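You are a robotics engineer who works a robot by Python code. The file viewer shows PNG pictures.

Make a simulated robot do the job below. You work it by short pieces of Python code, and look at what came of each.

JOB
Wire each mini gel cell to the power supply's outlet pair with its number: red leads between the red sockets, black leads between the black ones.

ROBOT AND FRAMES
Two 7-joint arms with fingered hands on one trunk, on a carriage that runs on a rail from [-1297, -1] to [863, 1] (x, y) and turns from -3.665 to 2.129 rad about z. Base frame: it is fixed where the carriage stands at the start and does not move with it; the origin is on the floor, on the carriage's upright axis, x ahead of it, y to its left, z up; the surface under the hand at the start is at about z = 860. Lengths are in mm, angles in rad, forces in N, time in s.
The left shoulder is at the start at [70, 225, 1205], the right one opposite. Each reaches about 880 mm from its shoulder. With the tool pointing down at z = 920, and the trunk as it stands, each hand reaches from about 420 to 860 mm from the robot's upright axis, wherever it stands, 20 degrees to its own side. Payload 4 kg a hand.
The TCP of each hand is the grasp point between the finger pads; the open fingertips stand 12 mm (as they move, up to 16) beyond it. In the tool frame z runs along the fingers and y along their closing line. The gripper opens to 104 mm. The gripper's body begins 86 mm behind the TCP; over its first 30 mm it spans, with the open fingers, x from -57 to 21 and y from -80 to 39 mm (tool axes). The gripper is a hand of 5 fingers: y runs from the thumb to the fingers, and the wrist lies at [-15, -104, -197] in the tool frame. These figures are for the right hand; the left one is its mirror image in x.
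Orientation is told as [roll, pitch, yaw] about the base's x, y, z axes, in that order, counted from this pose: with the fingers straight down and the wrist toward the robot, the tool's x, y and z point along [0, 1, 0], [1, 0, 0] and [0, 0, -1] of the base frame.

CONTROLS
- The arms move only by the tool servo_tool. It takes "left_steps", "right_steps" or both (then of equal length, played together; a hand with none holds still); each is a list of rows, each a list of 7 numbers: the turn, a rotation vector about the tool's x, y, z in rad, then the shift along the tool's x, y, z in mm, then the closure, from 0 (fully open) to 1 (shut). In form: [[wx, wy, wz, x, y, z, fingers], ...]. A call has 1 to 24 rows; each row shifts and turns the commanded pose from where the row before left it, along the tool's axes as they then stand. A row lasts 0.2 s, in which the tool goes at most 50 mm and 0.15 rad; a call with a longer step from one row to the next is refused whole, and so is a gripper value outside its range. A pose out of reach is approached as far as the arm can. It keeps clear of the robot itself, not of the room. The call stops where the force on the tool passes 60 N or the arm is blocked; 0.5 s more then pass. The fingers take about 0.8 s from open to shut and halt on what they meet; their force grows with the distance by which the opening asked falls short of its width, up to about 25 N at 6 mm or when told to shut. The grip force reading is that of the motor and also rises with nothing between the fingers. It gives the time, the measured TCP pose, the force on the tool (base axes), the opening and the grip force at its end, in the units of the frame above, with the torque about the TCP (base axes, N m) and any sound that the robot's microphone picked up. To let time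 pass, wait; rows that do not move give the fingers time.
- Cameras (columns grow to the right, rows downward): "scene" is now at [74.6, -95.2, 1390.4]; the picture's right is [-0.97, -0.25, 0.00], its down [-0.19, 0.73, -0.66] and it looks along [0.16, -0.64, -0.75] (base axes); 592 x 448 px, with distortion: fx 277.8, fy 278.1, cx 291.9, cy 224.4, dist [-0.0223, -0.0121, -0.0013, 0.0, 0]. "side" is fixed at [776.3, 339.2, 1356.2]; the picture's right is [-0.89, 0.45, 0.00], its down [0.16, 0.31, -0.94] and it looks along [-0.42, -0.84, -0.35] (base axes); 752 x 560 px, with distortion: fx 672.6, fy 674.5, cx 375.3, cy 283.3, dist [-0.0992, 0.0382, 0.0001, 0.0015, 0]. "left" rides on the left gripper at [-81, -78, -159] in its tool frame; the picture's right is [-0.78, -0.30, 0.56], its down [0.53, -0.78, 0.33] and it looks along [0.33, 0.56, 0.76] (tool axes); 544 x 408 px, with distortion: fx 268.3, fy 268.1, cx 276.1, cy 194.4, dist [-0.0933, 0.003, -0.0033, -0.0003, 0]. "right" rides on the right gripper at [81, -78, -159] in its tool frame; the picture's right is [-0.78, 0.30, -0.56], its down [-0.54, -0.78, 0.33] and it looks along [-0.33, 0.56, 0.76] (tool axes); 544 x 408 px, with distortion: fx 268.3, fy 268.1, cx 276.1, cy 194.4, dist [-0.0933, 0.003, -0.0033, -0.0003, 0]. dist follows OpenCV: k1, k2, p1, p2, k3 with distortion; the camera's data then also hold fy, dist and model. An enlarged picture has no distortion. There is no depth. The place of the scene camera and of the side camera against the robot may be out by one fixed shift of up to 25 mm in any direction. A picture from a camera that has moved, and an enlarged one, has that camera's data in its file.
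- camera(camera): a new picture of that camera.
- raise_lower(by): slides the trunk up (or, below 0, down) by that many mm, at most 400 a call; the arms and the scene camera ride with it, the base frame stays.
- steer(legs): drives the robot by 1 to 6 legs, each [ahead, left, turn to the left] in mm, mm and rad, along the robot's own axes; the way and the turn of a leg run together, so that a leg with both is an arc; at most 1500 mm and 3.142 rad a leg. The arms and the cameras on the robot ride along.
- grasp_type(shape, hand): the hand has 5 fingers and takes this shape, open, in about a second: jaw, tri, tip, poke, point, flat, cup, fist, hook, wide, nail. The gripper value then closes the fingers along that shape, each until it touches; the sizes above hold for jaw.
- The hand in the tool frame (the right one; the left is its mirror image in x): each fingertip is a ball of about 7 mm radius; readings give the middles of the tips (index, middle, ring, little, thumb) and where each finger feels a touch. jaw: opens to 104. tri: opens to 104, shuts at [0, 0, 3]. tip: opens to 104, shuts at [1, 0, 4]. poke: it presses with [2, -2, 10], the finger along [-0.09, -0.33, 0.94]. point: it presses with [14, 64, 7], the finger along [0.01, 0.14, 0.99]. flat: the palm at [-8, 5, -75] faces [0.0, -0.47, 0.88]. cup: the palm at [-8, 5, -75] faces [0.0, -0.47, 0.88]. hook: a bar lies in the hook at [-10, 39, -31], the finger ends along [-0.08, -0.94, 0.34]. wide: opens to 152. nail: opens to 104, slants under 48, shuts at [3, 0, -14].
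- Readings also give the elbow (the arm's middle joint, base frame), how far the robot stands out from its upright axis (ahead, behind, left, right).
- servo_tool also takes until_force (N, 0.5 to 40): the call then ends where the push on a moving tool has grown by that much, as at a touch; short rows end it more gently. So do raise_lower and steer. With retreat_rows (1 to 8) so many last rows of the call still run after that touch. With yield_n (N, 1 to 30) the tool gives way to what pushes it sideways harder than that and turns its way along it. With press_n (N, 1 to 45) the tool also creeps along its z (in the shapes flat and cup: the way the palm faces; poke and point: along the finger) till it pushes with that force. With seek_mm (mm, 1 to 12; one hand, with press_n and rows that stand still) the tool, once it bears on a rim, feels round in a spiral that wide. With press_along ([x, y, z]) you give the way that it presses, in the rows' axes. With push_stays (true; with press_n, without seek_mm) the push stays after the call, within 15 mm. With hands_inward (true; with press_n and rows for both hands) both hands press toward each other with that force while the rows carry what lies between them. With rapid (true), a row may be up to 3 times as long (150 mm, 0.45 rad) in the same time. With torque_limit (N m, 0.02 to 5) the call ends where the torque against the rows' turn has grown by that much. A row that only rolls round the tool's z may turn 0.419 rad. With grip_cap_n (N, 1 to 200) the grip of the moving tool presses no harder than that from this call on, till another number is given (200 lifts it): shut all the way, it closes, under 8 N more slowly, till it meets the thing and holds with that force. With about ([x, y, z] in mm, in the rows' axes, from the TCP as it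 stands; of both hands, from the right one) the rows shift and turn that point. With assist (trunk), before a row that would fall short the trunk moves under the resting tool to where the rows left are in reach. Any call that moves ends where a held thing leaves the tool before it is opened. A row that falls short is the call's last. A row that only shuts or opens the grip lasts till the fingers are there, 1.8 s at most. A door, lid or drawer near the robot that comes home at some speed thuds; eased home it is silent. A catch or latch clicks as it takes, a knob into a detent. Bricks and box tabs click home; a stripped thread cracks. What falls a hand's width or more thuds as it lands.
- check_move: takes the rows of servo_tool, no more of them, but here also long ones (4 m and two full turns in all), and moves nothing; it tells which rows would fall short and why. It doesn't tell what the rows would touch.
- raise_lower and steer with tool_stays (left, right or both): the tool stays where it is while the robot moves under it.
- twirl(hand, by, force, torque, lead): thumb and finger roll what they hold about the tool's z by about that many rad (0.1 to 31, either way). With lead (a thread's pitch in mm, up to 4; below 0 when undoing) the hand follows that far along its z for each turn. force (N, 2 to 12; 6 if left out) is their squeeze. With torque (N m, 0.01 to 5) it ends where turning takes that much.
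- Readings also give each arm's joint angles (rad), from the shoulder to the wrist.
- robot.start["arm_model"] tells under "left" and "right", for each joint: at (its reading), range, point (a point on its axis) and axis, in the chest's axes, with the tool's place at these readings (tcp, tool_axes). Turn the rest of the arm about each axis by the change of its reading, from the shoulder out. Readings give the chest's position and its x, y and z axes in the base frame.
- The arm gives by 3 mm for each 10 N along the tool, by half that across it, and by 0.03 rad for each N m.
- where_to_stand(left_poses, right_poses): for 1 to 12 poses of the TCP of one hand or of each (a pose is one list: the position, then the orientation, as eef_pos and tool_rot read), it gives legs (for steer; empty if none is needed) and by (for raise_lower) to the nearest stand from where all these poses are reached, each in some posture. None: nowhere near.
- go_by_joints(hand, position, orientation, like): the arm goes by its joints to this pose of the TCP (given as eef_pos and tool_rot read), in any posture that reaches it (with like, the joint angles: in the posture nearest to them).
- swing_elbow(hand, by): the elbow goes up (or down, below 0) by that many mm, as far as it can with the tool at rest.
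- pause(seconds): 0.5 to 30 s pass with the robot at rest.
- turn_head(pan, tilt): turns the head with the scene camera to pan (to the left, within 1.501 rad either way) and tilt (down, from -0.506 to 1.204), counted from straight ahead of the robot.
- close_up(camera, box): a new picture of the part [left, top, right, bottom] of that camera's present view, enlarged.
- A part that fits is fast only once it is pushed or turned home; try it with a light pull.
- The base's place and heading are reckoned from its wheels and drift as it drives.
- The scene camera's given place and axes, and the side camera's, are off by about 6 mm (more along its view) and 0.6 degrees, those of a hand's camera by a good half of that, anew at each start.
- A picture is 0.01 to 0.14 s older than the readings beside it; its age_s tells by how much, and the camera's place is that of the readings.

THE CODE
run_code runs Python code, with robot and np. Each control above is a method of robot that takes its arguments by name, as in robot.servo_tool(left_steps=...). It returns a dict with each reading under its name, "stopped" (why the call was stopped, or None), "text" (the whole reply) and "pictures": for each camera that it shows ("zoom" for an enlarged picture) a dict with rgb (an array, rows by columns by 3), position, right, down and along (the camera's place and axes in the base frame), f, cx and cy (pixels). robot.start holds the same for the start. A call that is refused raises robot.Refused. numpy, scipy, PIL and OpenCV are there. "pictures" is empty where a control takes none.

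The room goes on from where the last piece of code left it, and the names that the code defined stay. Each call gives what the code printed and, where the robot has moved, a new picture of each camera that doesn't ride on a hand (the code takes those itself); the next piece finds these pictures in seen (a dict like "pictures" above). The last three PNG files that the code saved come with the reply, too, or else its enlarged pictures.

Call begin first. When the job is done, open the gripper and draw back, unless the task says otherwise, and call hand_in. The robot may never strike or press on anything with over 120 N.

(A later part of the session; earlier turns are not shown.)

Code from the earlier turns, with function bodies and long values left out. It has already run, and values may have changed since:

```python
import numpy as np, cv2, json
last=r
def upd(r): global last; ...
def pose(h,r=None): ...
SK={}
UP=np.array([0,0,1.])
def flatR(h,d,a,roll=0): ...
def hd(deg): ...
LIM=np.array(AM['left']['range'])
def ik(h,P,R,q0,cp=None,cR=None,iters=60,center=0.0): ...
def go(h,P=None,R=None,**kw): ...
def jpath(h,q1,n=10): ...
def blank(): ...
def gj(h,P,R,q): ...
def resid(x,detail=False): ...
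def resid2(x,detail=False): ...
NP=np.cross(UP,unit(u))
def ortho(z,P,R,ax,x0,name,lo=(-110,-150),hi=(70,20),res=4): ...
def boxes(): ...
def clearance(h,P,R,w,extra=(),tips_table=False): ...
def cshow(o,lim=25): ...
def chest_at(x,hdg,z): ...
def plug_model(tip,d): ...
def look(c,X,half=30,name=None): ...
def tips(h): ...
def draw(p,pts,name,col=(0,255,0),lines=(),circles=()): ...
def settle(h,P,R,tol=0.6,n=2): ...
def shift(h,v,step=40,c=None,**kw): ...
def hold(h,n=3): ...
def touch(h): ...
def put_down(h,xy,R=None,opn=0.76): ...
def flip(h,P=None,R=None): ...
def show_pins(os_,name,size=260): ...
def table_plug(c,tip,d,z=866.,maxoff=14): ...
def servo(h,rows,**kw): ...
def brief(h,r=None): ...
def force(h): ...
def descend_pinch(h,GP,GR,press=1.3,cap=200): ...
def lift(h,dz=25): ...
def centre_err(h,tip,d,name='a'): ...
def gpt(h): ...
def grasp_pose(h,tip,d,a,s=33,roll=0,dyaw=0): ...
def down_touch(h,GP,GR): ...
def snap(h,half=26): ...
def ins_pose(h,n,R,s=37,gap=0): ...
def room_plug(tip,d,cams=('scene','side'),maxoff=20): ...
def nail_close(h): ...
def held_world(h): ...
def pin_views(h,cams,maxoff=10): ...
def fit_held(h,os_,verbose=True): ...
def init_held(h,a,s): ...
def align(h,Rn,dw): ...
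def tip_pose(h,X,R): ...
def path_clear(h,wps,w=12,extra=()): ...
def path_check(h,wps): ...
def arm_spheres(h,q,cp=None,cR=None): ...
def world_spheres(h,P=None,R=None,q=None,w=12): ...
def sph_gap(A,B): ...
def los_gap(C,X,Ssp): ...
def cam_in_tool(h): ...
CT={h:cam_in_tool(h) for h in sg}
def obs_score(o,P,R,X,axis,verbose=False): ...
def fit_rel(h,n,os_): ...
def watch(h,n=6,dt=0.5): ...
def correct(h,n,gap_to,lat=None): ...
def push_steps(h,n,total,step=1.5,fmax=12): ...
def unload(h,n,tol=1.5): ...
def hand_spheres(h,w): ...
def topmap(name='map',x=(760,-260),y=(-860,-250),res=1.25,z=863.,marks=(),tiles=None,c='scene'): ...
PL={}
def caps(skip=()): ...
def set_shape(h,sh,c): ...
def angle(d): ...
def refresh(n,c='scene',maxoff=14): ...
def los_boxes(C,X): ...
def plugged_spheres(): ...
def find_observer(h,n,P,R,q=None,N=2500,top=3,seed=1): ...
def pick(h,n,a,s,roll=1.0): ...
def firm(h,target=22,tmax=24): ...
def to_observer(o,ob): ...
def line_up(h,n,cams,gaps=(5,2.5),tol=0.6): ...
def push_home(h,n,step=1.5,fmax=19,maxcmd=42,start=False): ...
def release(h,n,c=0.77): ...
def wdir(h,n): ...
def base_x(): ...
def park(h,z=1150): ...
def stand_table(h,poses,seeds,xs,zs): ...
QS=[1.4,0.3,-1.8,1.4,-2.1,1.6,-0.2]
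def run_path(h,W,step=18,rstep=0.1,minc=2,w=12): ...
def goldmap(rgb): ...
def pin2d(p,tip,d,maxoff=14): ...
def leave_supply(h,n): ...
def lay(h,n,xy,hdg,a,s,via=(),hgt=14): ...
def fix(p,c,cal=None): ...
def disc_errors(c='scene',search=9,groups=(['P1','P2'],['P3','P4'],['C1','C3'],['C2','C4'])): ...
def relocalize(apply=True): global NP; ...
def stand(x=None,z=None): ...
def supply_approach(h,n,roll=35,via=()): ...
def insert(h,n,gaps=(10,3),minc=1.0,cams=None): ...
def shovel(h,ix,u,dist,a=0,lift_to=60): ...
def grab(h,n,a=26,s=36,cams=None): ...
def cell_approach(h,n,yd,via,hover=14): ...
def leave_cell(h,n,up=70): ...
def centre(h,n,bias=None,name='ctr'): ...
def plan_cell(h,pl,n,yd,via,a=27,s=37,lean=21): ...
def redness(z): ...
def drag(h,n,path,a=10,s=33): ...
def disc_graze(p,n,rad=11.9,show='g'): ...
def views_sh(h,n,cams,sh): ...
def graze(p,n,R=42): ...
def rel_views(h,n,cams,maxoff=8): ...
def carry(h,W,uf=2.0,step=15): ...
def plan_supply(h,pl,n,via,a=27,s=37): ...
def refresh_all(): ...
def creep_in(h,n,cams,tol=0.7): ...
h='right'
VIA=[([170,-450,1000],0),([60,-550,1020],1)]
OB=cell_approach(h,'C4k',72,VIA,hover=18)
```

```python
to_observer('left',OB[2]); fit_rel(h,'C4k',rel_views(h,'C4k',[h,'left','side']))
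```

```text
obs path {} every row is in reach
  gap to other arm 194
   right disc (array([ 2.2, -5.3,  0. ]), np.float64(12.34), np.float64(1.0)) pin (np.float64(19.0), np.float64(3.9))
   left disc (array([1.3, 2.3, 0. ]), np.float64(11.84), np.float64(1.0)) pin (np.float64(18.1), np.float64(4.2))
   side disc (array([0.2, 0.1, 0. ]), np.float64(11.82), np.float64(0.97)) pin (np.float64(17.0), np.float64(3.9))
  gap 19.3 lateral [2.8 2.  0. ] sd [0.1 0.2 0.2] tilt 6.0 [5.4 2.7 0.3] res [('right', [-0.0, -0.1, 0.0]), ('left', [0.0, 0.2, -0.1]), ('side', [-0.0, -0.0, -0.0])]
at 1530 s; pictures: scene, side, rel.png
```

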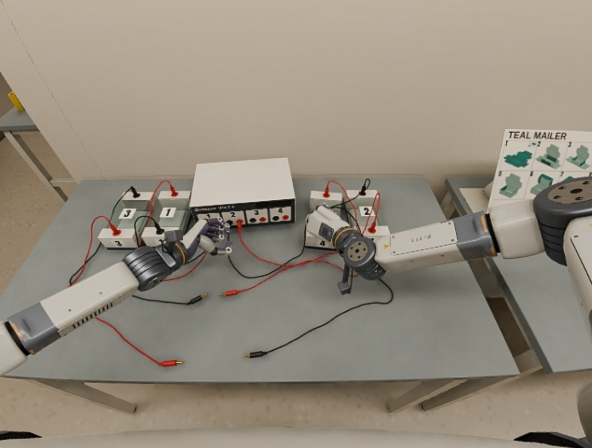

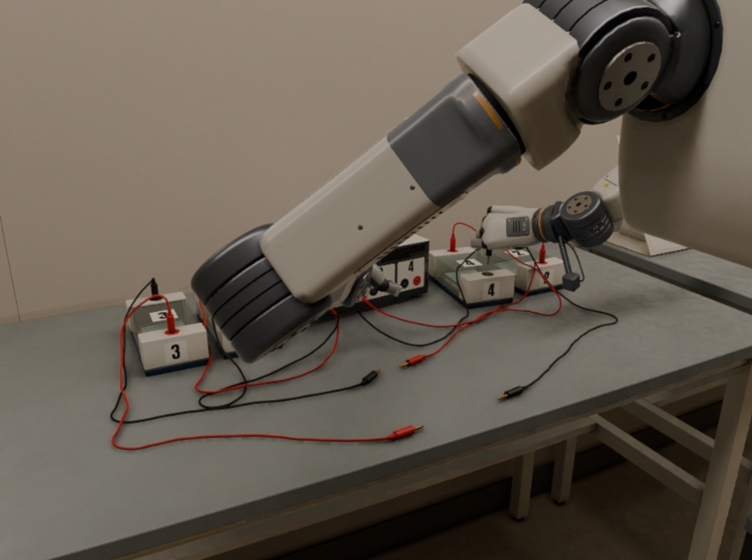

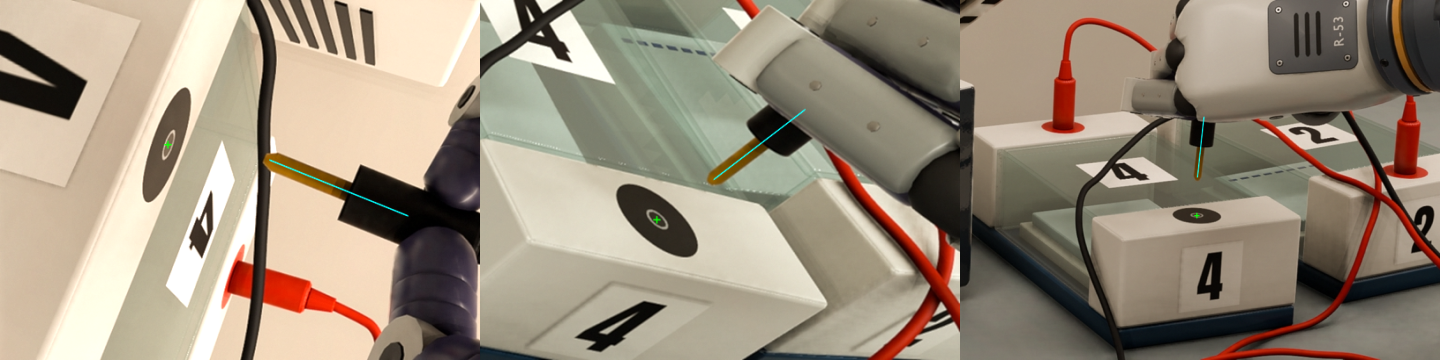

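```python
sn,why=insert(h,'C4k',gaps=(8,3),cams=[h,'left','side'])
look('left',SK['C4k']+UP*20,60,'b'); look('scene',SK['C4k']+UP*20,100,'c');
```

```text
right disc (array([2., 0., 0.]), np.float64(11.94), np.float64(1.0)) pin (np.float64(18.9), np.float64(3.9))
   left disc (array([1.8, 1. , 0. ]), np.float64(11.87), np.float64(1.0)) pin (np.float64(10.3), np.float64(4.1))
   side disc (array([0.1, 0.1, 0. ]), np.float64(11.84), np.float64(1.0)) pin (np.float64(16.1), np.float64(4.0))
  gap 7.9 lateral [-2.9  3.3  0. ] sd [0.1 0.2 0.2] tilt 7.4 [-5.1  5.3  0.5] res [('right', [-0.0, -0.0, -0.0]), ('left', [-0.1, 0.0, -0.9]), ('side', [0.1, 0.0, -0.1])]
   right disc None pin (np.float64(18.5), np.float64(3.9))
   left disc (array([1.8, 1. , 0. ]), np.float64(11.9), np.float64(0.96)) pin (np.float64(11.5), np.float64(4.1))
   side disc (array([0.3, 0.3, 0. ]), np.float64(11.83), np.float64(0.93)) pin (np.float64(15.6), np.float64(4.0))
  gap 3.0 lateral [0.9 0.3 0. ] sd [0.3 0.3 0.3] tilt 0.3 [-0.2  0.1  0. ] res [('right', [2.1, 0.9, -0.0]), ('left', [0.0, -0.6, -0.5]), ('side', [-0.0, 0.4, 0.2])]
   right disc None pin (np.float64(18.2), np.float64(3.8))
   left disc (array([1.8, 1. , 0. ]), np.float64(11.89), np.float64(0.96)) pin (np.float64(11.8), np.float64(4.1))
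   side disc (array([0.2, 0.1, 0. ]), np.float64(11.85), np.float64(0.93)) pin (np.float64(15.5), np.float64(3.9))
  gap 2.8 lateral [ 0.1 -0.2  0. ] sd [0.3 0.3 0.3] tilt 0.9 [ 0.9 -0.   0. ] res [('right', [0.8, 1.1, -0.0]), ('left', [-0.0, -0.6, -0.4]), ('side', [0.0, 0.4, 0.3])]
  at full depth {'C4': 9.2}
  depth:push/side -1.3:-0.1/0.4 -1.8:-0.2/0.5 0.3:-0.1/0.4 2.1:-0.1/0.2 2.8:1.4/0.3 5.0:1.1/0.7 5.0:2.0/3.1 5.3:4.7/2.5 6.2:5.5/1.9 7.6:4.2/1.0 8.7:5.4/0.6 10.8:5.1/0.9 11.2:6.6/0.9 12.2:8.1/1.1 13.9:8.1/1.4 14.9:9.7/1.2 15.9:10.0/1.0 15.4:10.2/1.8 18.2:8.7/1.6['snap'] 19.8:9.0/1.2
  end: home snapped True gf 25.3 F [0.4 1.2 9. ]
at 1553 s; pictures: scene, side, rel.png, b.png, c.png
```

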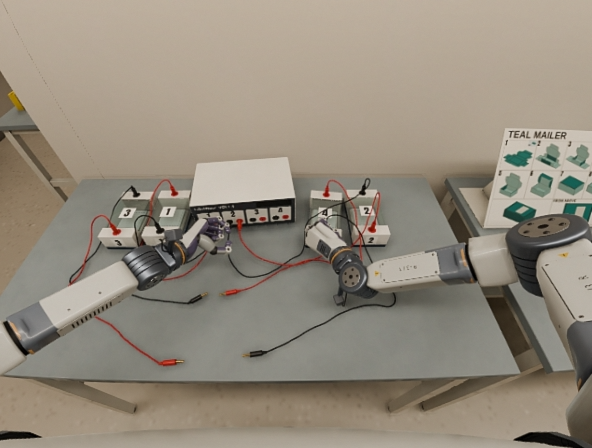

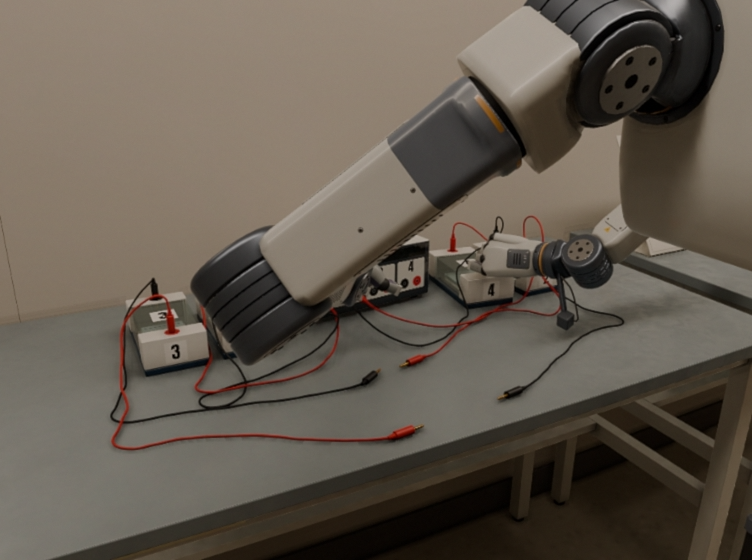

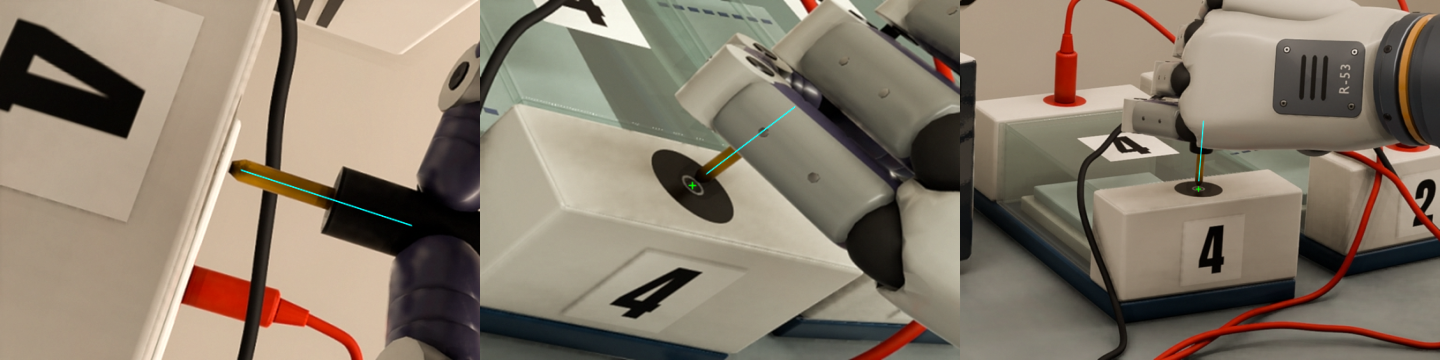

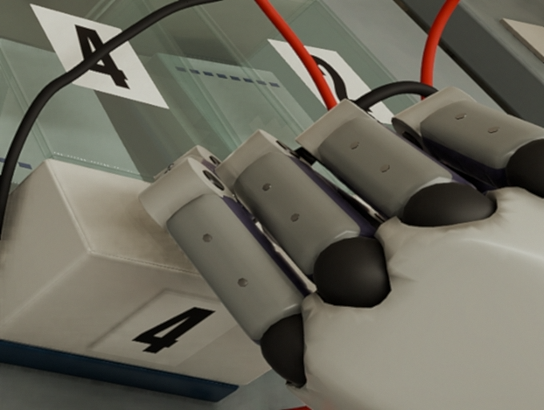

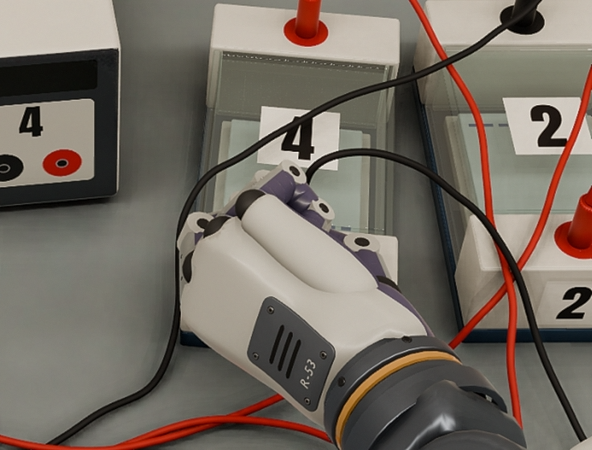

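```python
release(h,'C4k'); w=wdir(h,'C4k'); print(w)
r=shift(h,w*22+UP*4,step=4,until_force=2.5); print(r['stopped']); r=shift(h,w*25+UP*16,step=5,until_force=2.5); hold(h); brief(h); print(r['stopped'],touch(h))
look(h,SK['C4k']+UP*25,60,'a'); look('left',SK['C4k']+UP*20,60,'b'); look('scene',SK['C4k']+UP*20,100,'c');
```

```text
right t 1556.6 pos [39.6, -633.9, 935.7] F [2.0, 0.29, 0.43] w 3.4 gf 25.4 
right t 1558.7 pos [38.4, -633.6, 937.2] F [0.21, 0.14, 0.13] w 24.7 gf 0.2 
   None
[0.3 1.  0. ]
None
right t 1562.6 pos [51.5, -589.6, 956.0] F [0.22, -0.01, -0.08] w 24.7 gf 0.0 
None None
at 1563 s; pictures: scene, side, a.png, b.png, c.png
```

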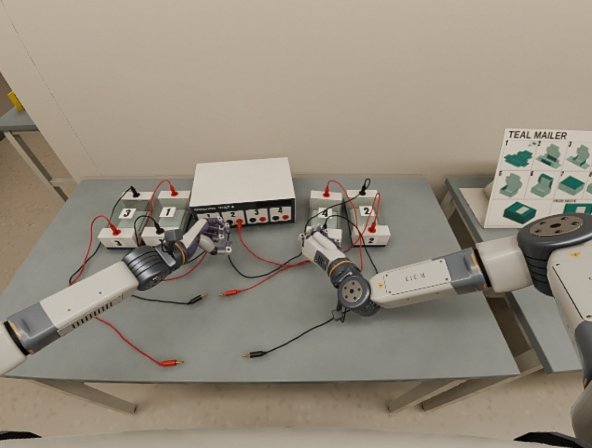

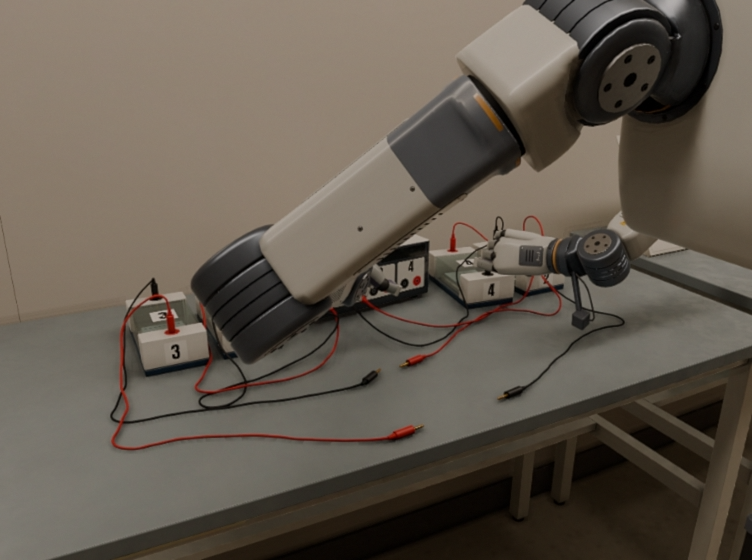

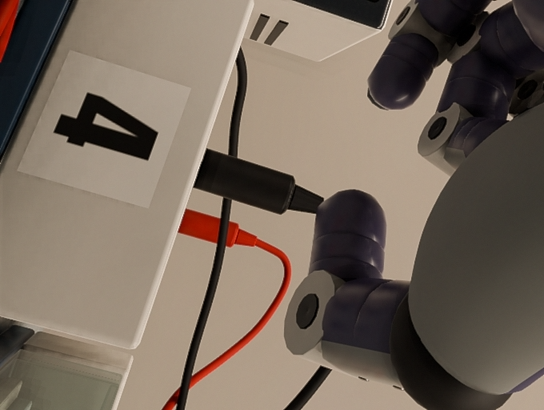

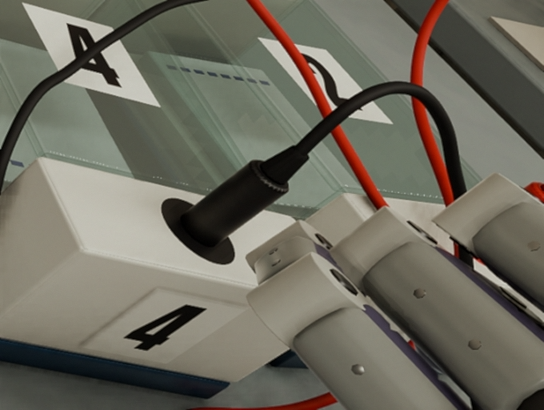

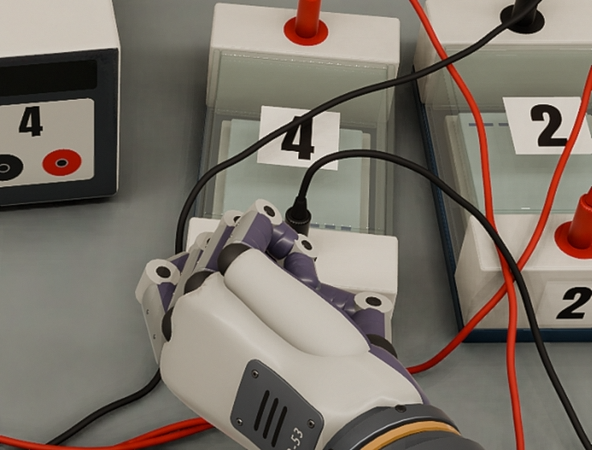

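```python
r=shift(h,w*20+UP*80,step=10,until_force=2.5); print(r['stopped'])
park('left'); park('right'); refresh_all(); relocalize(False)
topmap(x=(800,-260),y=(-850,-250),res=1.3,marks=[(n,PL[n][0]) for n in PL],tiles=(3,2))
```

```text
None
  OFF by 4.4 mm 0.006 rad
  parked left [1.019, 1.587, -1.054, 2.101, 1.468, -0.813, 0.681]
  parked right [1.707, 1.566, -1.744, 2.096, 1.457, -0.826, 0.689]
   L3b scene [ 351.9 -466.2  866. ] -57 L 19.8
   L4b scene [ 374.1 -298.8  866. ] -85 L 19.2
   R1b scene [ 322.1 -460.2  866. ] 102 L 17.7
   R4b scene [ 246.4 -310.2  866. ] 98 L 18.3
  reloc 4 discs: shift [ 0.1 -0. ] turn -0.2 mrad res {}
at 1574 s; pictures: scene, side, map.png
```

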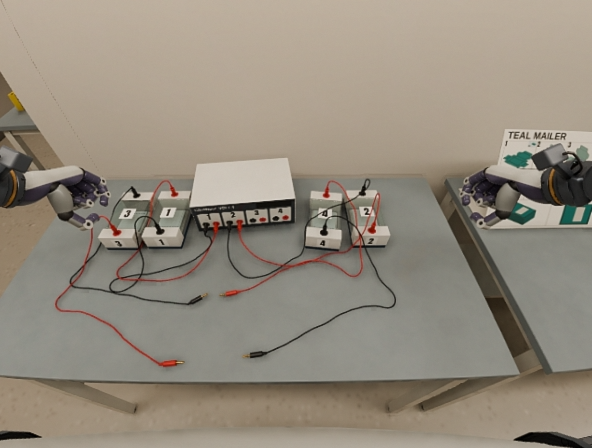

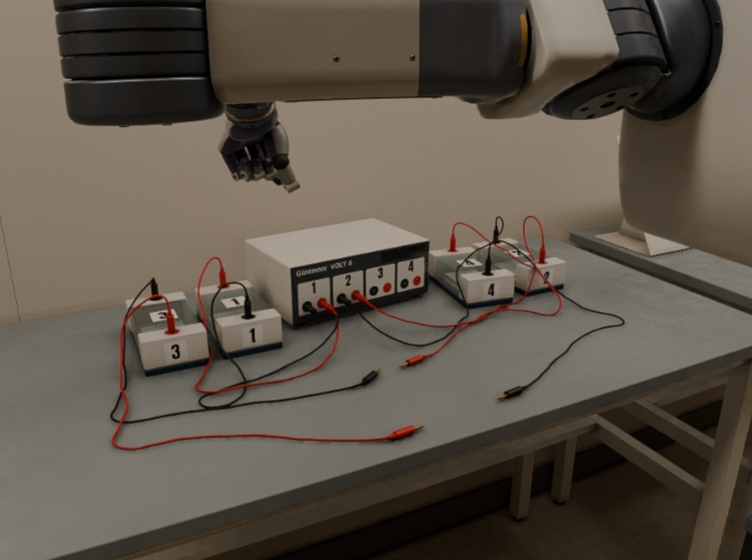

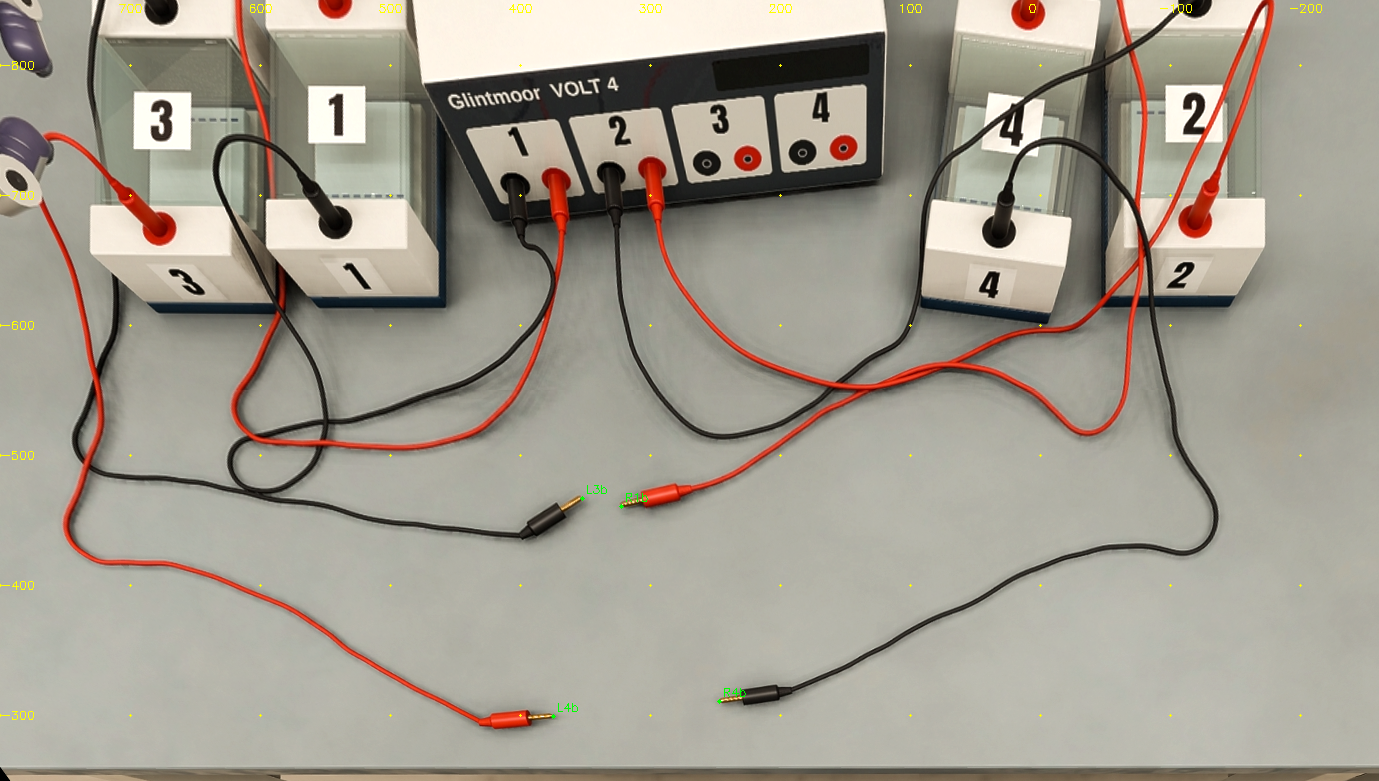

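```python
h='right'; init_held(h,23,36); Rs=flatR(h,-NP,23,35)
G3=grasp_pose(h,*PL['L3b'],27,37,1); G4=grasp_pose(h,*PL['L4b'],27,37,1)
G3b=grasp_pose(h,PL['L3b'][0],hd(-40),27,37,1); G3c=grasp_pose(h,PL['L3b'][0],hd(-25),27,37,1)
print(cshow(clearance(h,*G3,23,caps(['L3b'])),30))
poses=[G3,G3b,G3c,G4,tip_pose(h,SK['P3k']+NP*70+UP*20,Rs),tip_pose(h,SK['P3k']-NP*20,Rs)]
QP2=[1.0,0.3,-1.2,1.6,-2.3,1.6,0.3]; QN2=[1.0,0.3,-1.2,1.6,0.8,-1.6,2.6]; QN3=[1.0,0.3,-1.2,1.6,0.8,-1.6,-2.6]
print(LIM)
for sd in [QP2,QN2,QN3]:
    print('seed'); stand_table(h,poses,[sd]*4+[QS]*2,[380,480,580,680,780,850],[1200,1280,1360])
```

```text
{'table': 2.2}
[[-1.2  3. ]
 [-0.4  2.6]
 [-2.6  2.6]
 [ 0.   2.5]
 [-2.9  2.9]
 [-2.   2. ]
 [-3.   3. ]]
seed
1200 380:0.2/0.2/0.2/0.3/0.7/0.8 e1137 | 480:0.2/0.3/0.3/0.4/0.7/0.8 e1151 | 580:0.3/0.3/0.3/0.4/0.8/0.9 e1148 | 680:0.2/0.2/0.2/0.3/0.9/0.7 e1147 | 780:0.2/0.2/0.2/0.2/0.8/0.4 e1145 | 850:0.2/0.2/0.3/0.1/0.6/-0.3 e1143
1280 380:0.2/0.2/0.2/0.3/0.7/0.8 e1148 | 480:0.2/0.3/0.3/0.4/0.7/0.8 e1164 | 580:0.3/0.3/0.3/0.4/0.8/0.8 e1174 | 680:0.3/0.3/0.3/0.3/1.0/0.6 e1184 | 780:0.3/0.3/0.3/0.3/0.7/0.2 e1186 | 850:0.3/0.4/0.3/0.3/0.4/X e1180
1360 380:0.1/0.2/0.2/0.2/0.6/0.6 e1167 | 480:0.3/0.3/0.3/0.4/0.6/0.6 e1181 | 580:0.3/0.3/0.3/0.4/0.7/0.6 e1194 | 680:0.4/0.4/0.4/0.4/0.9/0.3 e1209 | 780:0.4/0.4/0.3/0.4/0.5/X e1227 | 850:0.5/0.5/0.3/0.4/0.2/X e1218
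seed
1200 380:X/X/X/X/0.7/0.8 e890 | 480:X/X/X/X/0.7/0.8 e888 | 580:X/X/0.1/X/0.8/0.9 e881 | 680:X/0.1/0.2/X/0.9/0.7 e871 | 780:0.1/0.2/0.2/X/0.8/0.4 e862 | 850:0.2/0.1/0.1/0.0/0.6/-0.3 e872
1280 380:X/X/X/X/0.7/0.8 e968 | 480:X/X/0.0/X/0.7/0.8 e966 | 580:X/0.0/0.1/X/0.8/0.8 e952 | 680:0.0/0.1/0.2/X/1.0/0.6 e944 | 780:0.1/0.2/0.3/X/0.7/0.2 e940 | 850:0.2/0.3/0.4/0.0/0.4/X e943
1360 380:X/X/X/X/0.6/0.6 e1048 | 480:X/X/0.1/X/0.6/0.6 e1040 | 580:0.0/0.1/0.2/X/0.7/0.6 e1028 | 680:0.1/0.2/0.3/X/0.9/0.3 e1021 | 780:0.2/0.3/0.4/0.0/0.5/X e1019 | 850:0.3/0.4/0.5/0.1/0.2/X e1021
seed
1200 380:0.1/0.2/0.2/0.3/0.7/0.8 e1112 | 480:0.2/0.2/0.3/0.3/0.7/0.8 e1131 | 580:0.2/0.3/0.3/0.3/0.8/0.9 e1146 | 680:0.2/0.2/0.3/0.3/0.9/0.7 e1147 | 780:0.2/0.2/0.1/0.2/0.8/0.4 e1145 | 850:0.2/0.1/X/0.1/0.6/-0.3 e1143
1280 380:0.1/0.2/0.2/0.3/0.7/0.8 e1132 | 480:0.2/0.2/0.3/0.3/0.7/0.8 e1149 | 580:0.3/0.3/0.3/0.3/0.8/0.8 e1164 | 680:0.3/0.3/0.3/0.3/1.0/0.6 e1178 | 780:0.3/0.3/0.1/0.3/0.7/0.2 e1186 | 850:0.3/0.1/X/0.3/0.4/X e1180
1360 380:0.1/0.2/0.2/0.2/0.6/0.6 e1157 | 480:0.2/0.3/0.3/0.3/0.6/0.6 e1170 | 580:0.3/0.3/0.3/0.4/0.7/0.6 e1185 | 680:0.3/0.4/0.4/0.4/0.9/0.3 e1203 | 780:0.4/0.3/0.2/0.4/0.5/X e1223 | 850:0.3/0.2/0.1/0.4/0.2/X e1218
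at 1574 s; pictures: none, as the robot has not moved
```

```python
for x,z in [(520,1300),(580,1300),(620,1300)]:
    cp,cR=chest_at(x,-np.pi/2,z); print(x,z)
    for nm,(P,R),sd in [('L3b',G3,QP2),('L4b',G4,QP2),('hov',poses[4],QS),('ins',poses[5],QS)]:
        q,e,pp=ik(h,P,R,sd,cp,cR,center=0.4,iters=80); print('  ',nm,np.round(q,2).tolist(),'%.4f'%e,'elbow',np.round(pp[3]),'wrist',np.round(pp[5]),'cam',np.round(P+R@CT[h][0]))
```

```text
520 1300
   L3b [1.32, 0.13, -2.1, 1.34, -1.58, 1.73, 0.89] 0.0000 elbow [ 268. -396. 1205.] wrist [ 521. -478. 1024.] cam [ 419. -510. 1031.]
   L4b [1.21, 0.23, -2.01, 1.66, -1.41, 1.61, 1.55] 0.0000 elbow [ 234. -380. 1172.] wrist [ 518. -387. 1024.] cam [ 413. -369. 1031.]
   hov [1.13, 0.96, -1.53, 1.66, -2.14, 1.07, -0.59] 0.0000 elbow [  29. -262. 1210.] wrist [ 221. -500. 1111.] cam [ 210. -605. 1095.]
   ins [1.2, 0.71, -1.6, 1.22, -1.99, 0.98, -0.78] 0.0000 elbow [  90. -323. 1201.] wrist [ 231. -589. 1091.] cam [ 220. -695. 1075.]
580 1300
   L3b [1.33, 0.29, -2.1, 1.46, -1.65, 1.72, 0.86] 0.0000 elbow [ 276. -389. 1211.] wrist [ 521. -478. 1024.] cam [ 419. -510. 1031.]
   L4b [1.21, 0.4, -2.02, 1.76, -1.48, 1.62, 1.5] 0.0000 elbow [ 238. -366. 1179.] wrist [ 518. -387. 1024.] cam [ 413. -369. 1031.]
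   hov [1.08, 1.05, -1.46, 1.6, -2.07, 1.02, -0.76] 0.0000 elbow [  70. -236. 1213.] wrist [ 221. -500. 1111.] cam [ 210. -605. 1095.]
   ins [1.17, 0.78, -1.55, 1.17, -1.93, 0.95, -0.94] 0.0000 elbow [ 130. -306. 1202.] wrist [ 231. -589. 1091.] cam [ 220. -695. 1075.]
620 1300
   L3b [1.33, 0.39, -2.1, 1.51, -1.71, 1.71, 0.82] 0.0000 elbow [ 281. -379. 1214.] wrist [ 521. -478. 1024.] cam [ 419. -510. 1031.]
   L4b [1.2, 0.52, -2.01, 1.82, -1.53, 1.63, 1.45] 0.0000 elbow [ 242. -351. 1183.] wrist [ 518. -387. 1024.] cam [ 413. -369. 1031.]
   hov [1.05, 1.1, -1.42, 1.55, -2.02, 0.98, -0.88] 0.0000 elbow [ 101. -221. 1217.] wrist [ 221. -500. 1111.] cam [ 210. -605. 1095.]
   ins [1.16, 0.82, -1.51, 1.1, -1.88, 0.93, -1.07] 0.0000 elbow [ 160. -297. 1202.] wrist [ 231. -589. 1091.] cam [ 220. -695. 1075.]
at 1574 s; pictures: none, as the robot has not moved
```

```python
upd(robot.raise_lower(by=-40.)); 
for s_ in ['left','right']: go(s_,pose(s_)[0]+UP*40,quiet=True)
stand(540,None)
h='right'; go(h,[330,-480,1150],flatR(h,hd(80),15),quiet=True); flip(h)
refresh_all()
G3=grasp_pose(h,*PL['L3b'],27,37,1)
W=[(np.array([360,-490,1080.]),flatR(h,hd(10),25,10)),(G3[0]+UP*150,G3[1]),(G3[0]+UP*70,G3[1]),G3]
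print(path_check(h,W),path_clear(h,W,23))
```

```text
stopped None
  base [543.0, 2.0, -1.575] [540.6, 0.1, 1300.8]
  reloc 4 discs: shift [ 0.3 -0.2] turn 0.1 mrad res {}
right t 1586.9 pos [332.4, -481.9, 1149.9] F [0.8, -0.9, -0.7] w 24.7 gf 0.1 
  q [1.6, 1.182, -1.468, 2.311, -2.056, 1.279, -1.686] elbow [8.9, -211.6, 1306.2]
   L3b scene [ 352.2 -466.6  866. ] -57 L 14.4
   L4b scene [ 374.4 -299.   866. ] -84 L 16.6
   R1b scene [ 322.6 -460.2  866. ] 102 L 17.7
   R4b scene [ 246.9 -310.3  866. ] 98 L 18.8
every row is in reach {'table': 2.2}
at 1587 s; pictures: scene, side, 2616_zoom.png, 2618_zoom.png, 2620_zoom.png
```

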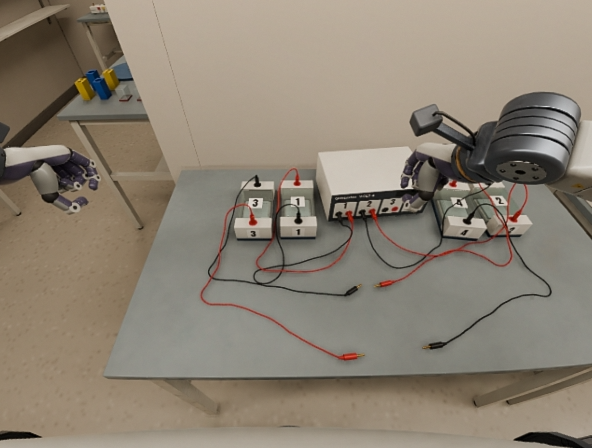

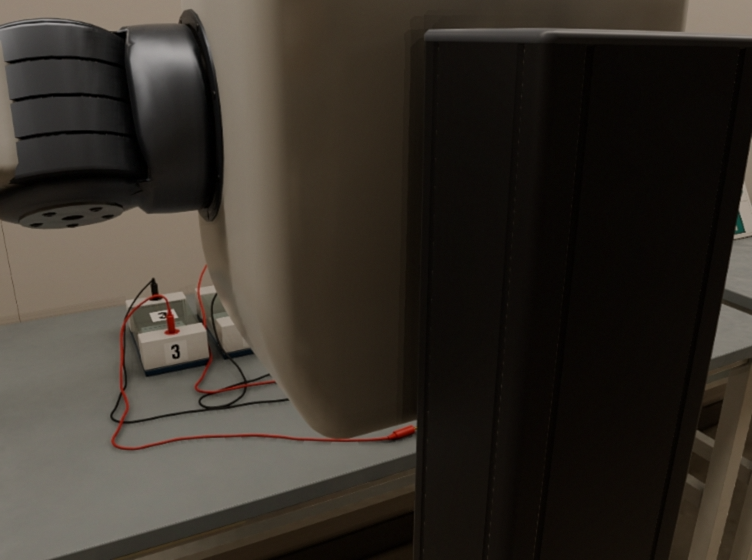

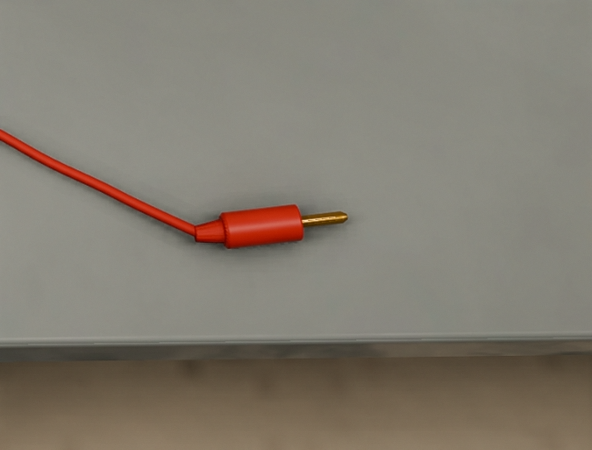

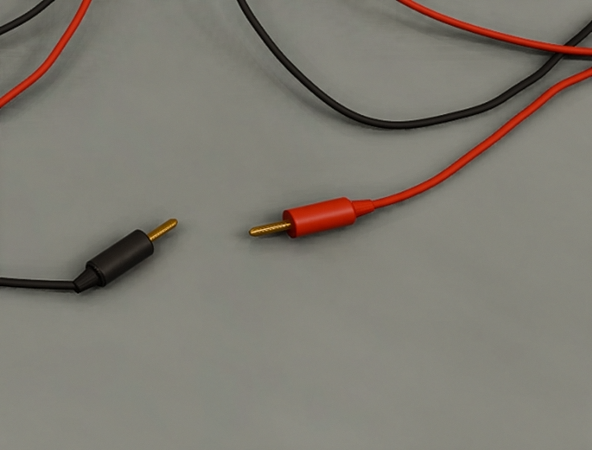

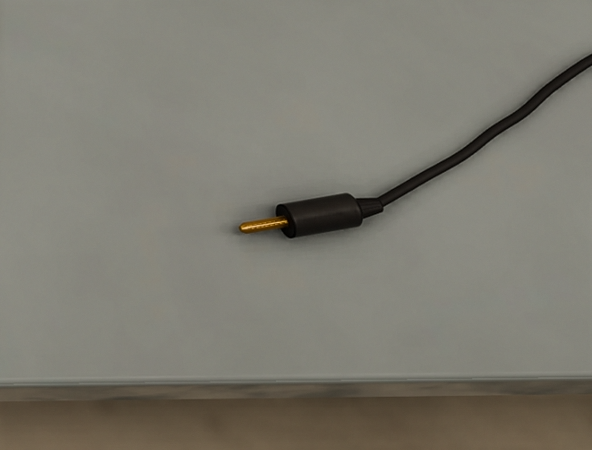

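```python
run_path(h,W[:3],step=30,rstep=0.12,w=23)
refresh('L3b',h,maxoff=20)
VIA=[([370,-450,1020],-57,0),([380,-440,1200],-55,5),([260,-480,1130],-40,20),([230,-550,1010],-20,30)]
print(plan_supply(h,'L3b','P3k',VIA))
```

```text
path {} every row is in reach
right t 1594.5 pos [380.6, -450.0, 923.1] F [0.2, 0.3, 0.0] w 24.7 gf 0.0 
  q [1.527, 0.18, -2.168, 1.524, -1.426, 1.71, 0.909] elbow [266.7, -403.1, 1274.4] None
   L3b right [ 353.1 -465.1  866. ] -57 L 18.3
every row is in reach {'table': 2.2, 'PS': 8.7, 'P2r': 11.5, 'P2rc': 14.5} pick {'table': 2.2}
True
at 1595 s; pictures: scene, side, 2628_zoom.png
```

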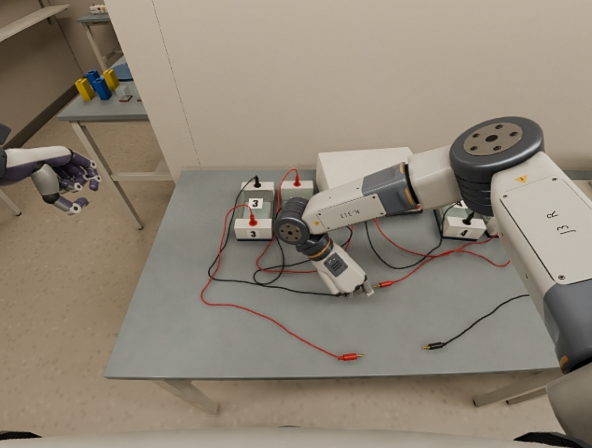

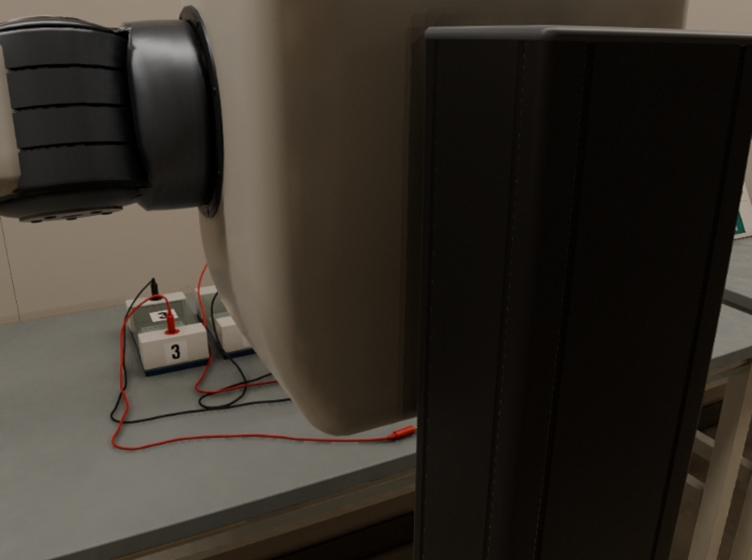

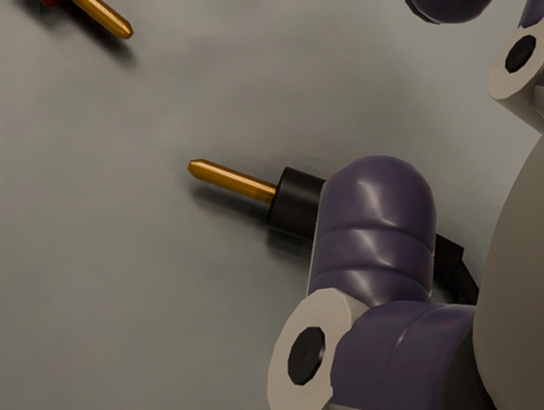

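```python
grab(h,'L3b',27,37,cams=[h,'scene'])
```

```text
clear {'table': 2.2}
right t 1602.8 pos [380.0, -446.5, 853.8] F [0.1, 0.09, 1.23] w 23.1 gf 0.0 
  touch [[-2.5, 22.2, -7.9], None, None, None, None] [array([ 372.6, -428.5,  867.7]), array([ 393.9, -459.4,  868.5])]
  hand cam: tip [ 353.  -466.3  866. ] s 37.6, plug off toward index -2.4, yaw -0.2
right t 1606.6 pos [381.4, -448.0, 854.7] F [0.13, 0.32, 3.41] w 6.7 gf 4.8 
   [[1.4, 6.4, -11.7], None, None, None, [1.8, -6.6, -13.1]]
right t 1608.1 pos [381.1, -447.8, 860.5] F [0.18, -0.27, -0.38] w 6.1 gf 2.8 
   [[2.4, 4.5, -12.3], None, None, None, [2.2, -6.7, -12.6]]
right t 1610.6 pos [381.5, -448.1, 882.1] F [-0.4, -0.3, -0.1] w 5.9 gf 11.0 
  held: tip [36.8 -4.2  4.1] sd [0.3 0.3 0.7] lean 24.3 side -5.3 s 38.9 axis at grip [  1.5  -0.6 -11.9]
   res [('right', [-0.0, -0.0, 0.0]), ('scene', [0.1, 0.9, -0.3])]
at 1611 s; pictures: scene, side, ctr.png
```

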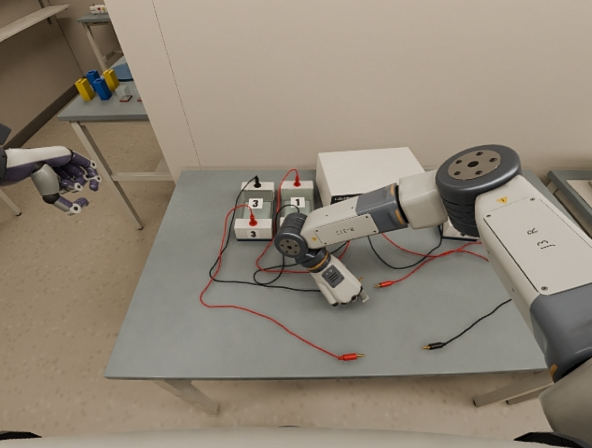

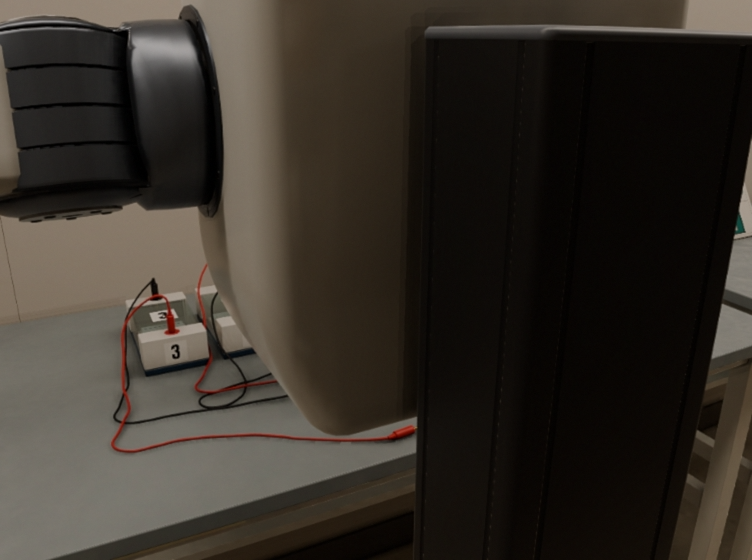

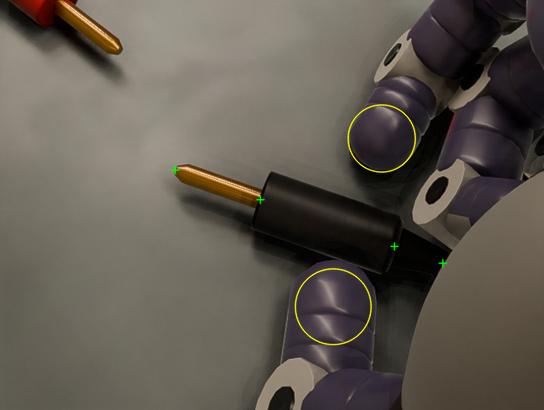

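```python
carry(h,[tip_pose(h,[365,-440,1030],flatR(h,hd(-57),25,0)),tip_pose(h,[370,-420,1210],flatR(h,hd(-52),25,3))]); print(touch(h),last['right_joint angles'])
look('side',[610,-680,950],130,'a'); look('scene',[580,-640,950],190,'b');
```

```text
right t 1617.0 pos [389.8, -417.9, 1016.3] F [-0.42, 0.34, -0.36] w 5.4 gf 11.2 
right t 1625.2 pos [396.3, -396.2, 1199.0] F [-0.04, 0.54, -0.13] w 5.4 gf 10.7 
[[4.9, 4.2, -11.4], None, None, None, [5.2, -7.5, -12.5]] [2.241, 0.251, -2.063, 1.913, -0.89, 1.845, 0.846]
at 1625 s; pictures: scene, side, a.png, b.png
```

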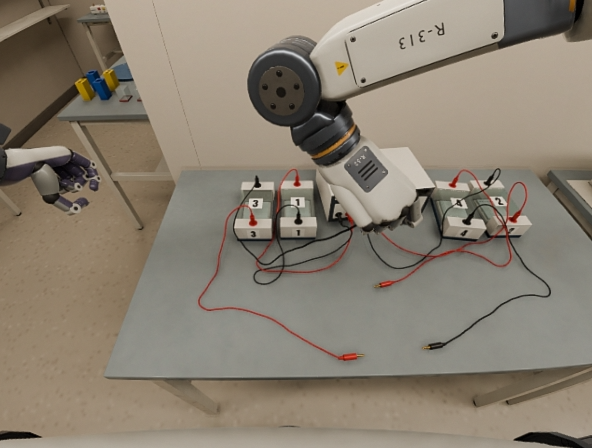

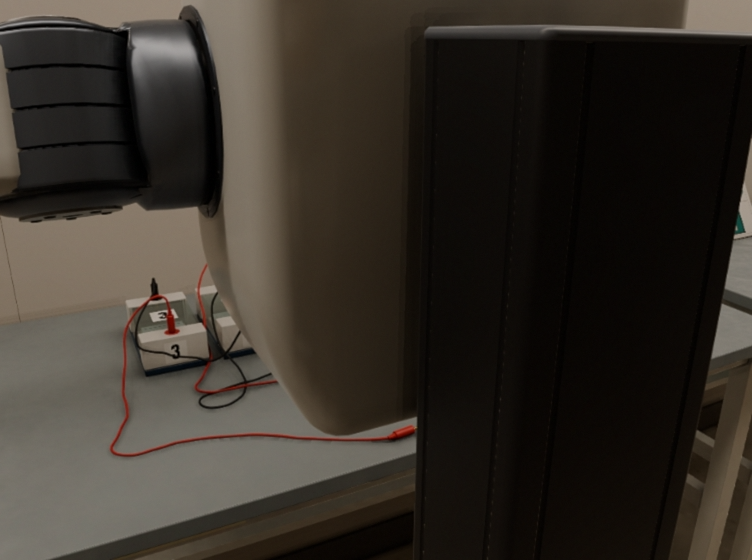

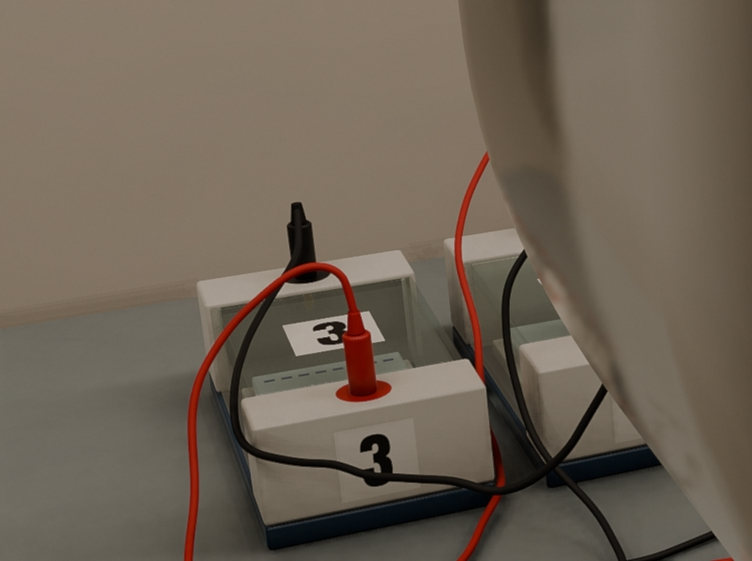

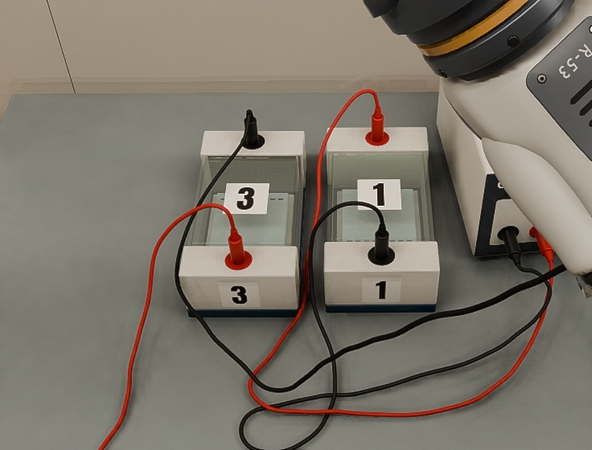

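```python
carry(h,[tip_pose(h,[330,-410,1290],flatR(h,hd(-40),25,12))],uf=1.5); print(touch(h),last['right_joint angles'])
look('side',[610,-680,950],130,'a'); look('scene',[580,-640,950],190,'b');
```

```text
right t 1629.8 pos [350.3, -381.8, 1275.6] F [0.08, -0.08, -0.19] w 5.4 gf 10.8 
[[6.3, 4.1, -10.9], None, None, None, [4.9, -7.2, -13.0]] [2.508, 0.503, -2.007, 2.117, -0.946, 1.855, 0.621]
at 1630 s; pictures: scene, side, a.png, b.png
```

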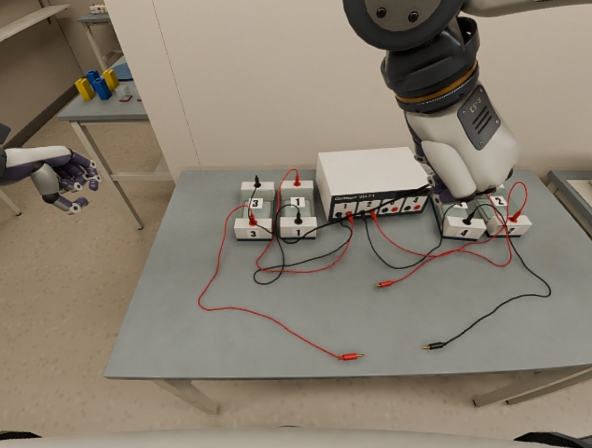

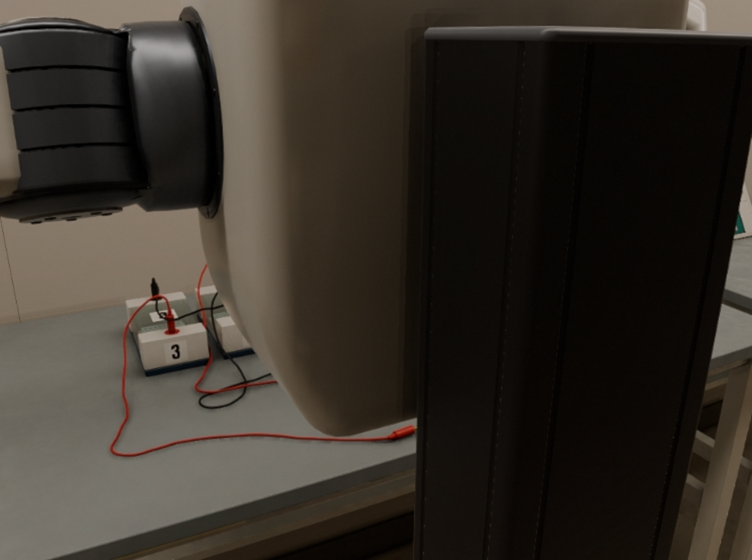

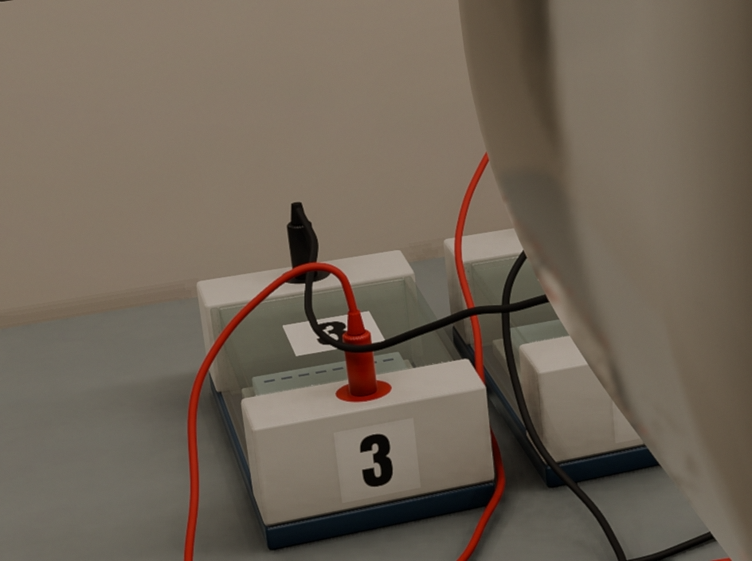

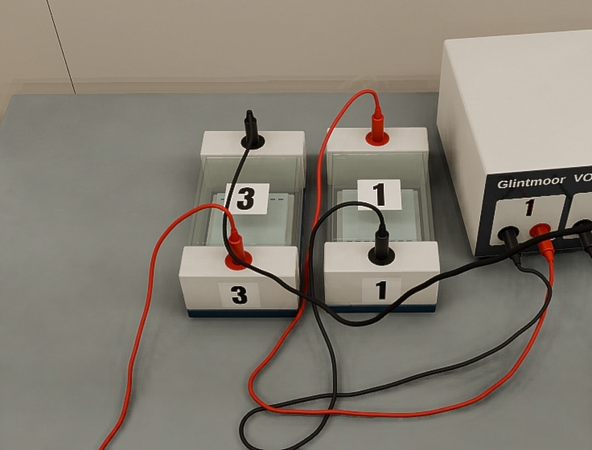

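```python
carry(h,[tip_pose(h,[300,-410,1310],flatR(h,hd(-40),25,14))],uf=1.0); print(touch(h),last['right_joint angles'])
look('side',[610,-680,950],130,'a'); look('scene',[580,-640,950],190,'b');
```

```text
right t 1632.6 pos [323.3, -382.0, 1298.7] F [0.16, -0.35, -0.49] w 5.0 gf 11.1 
[[4.8, 2.5, -10.8], None, None, None, [3.9, -7.9, -12.9]] [2.616, 0.585, -2.072, 2.128, -0.951, 1.866, 0.525]
at 1634 s; pictures: scene, side, a.png, b.png
```

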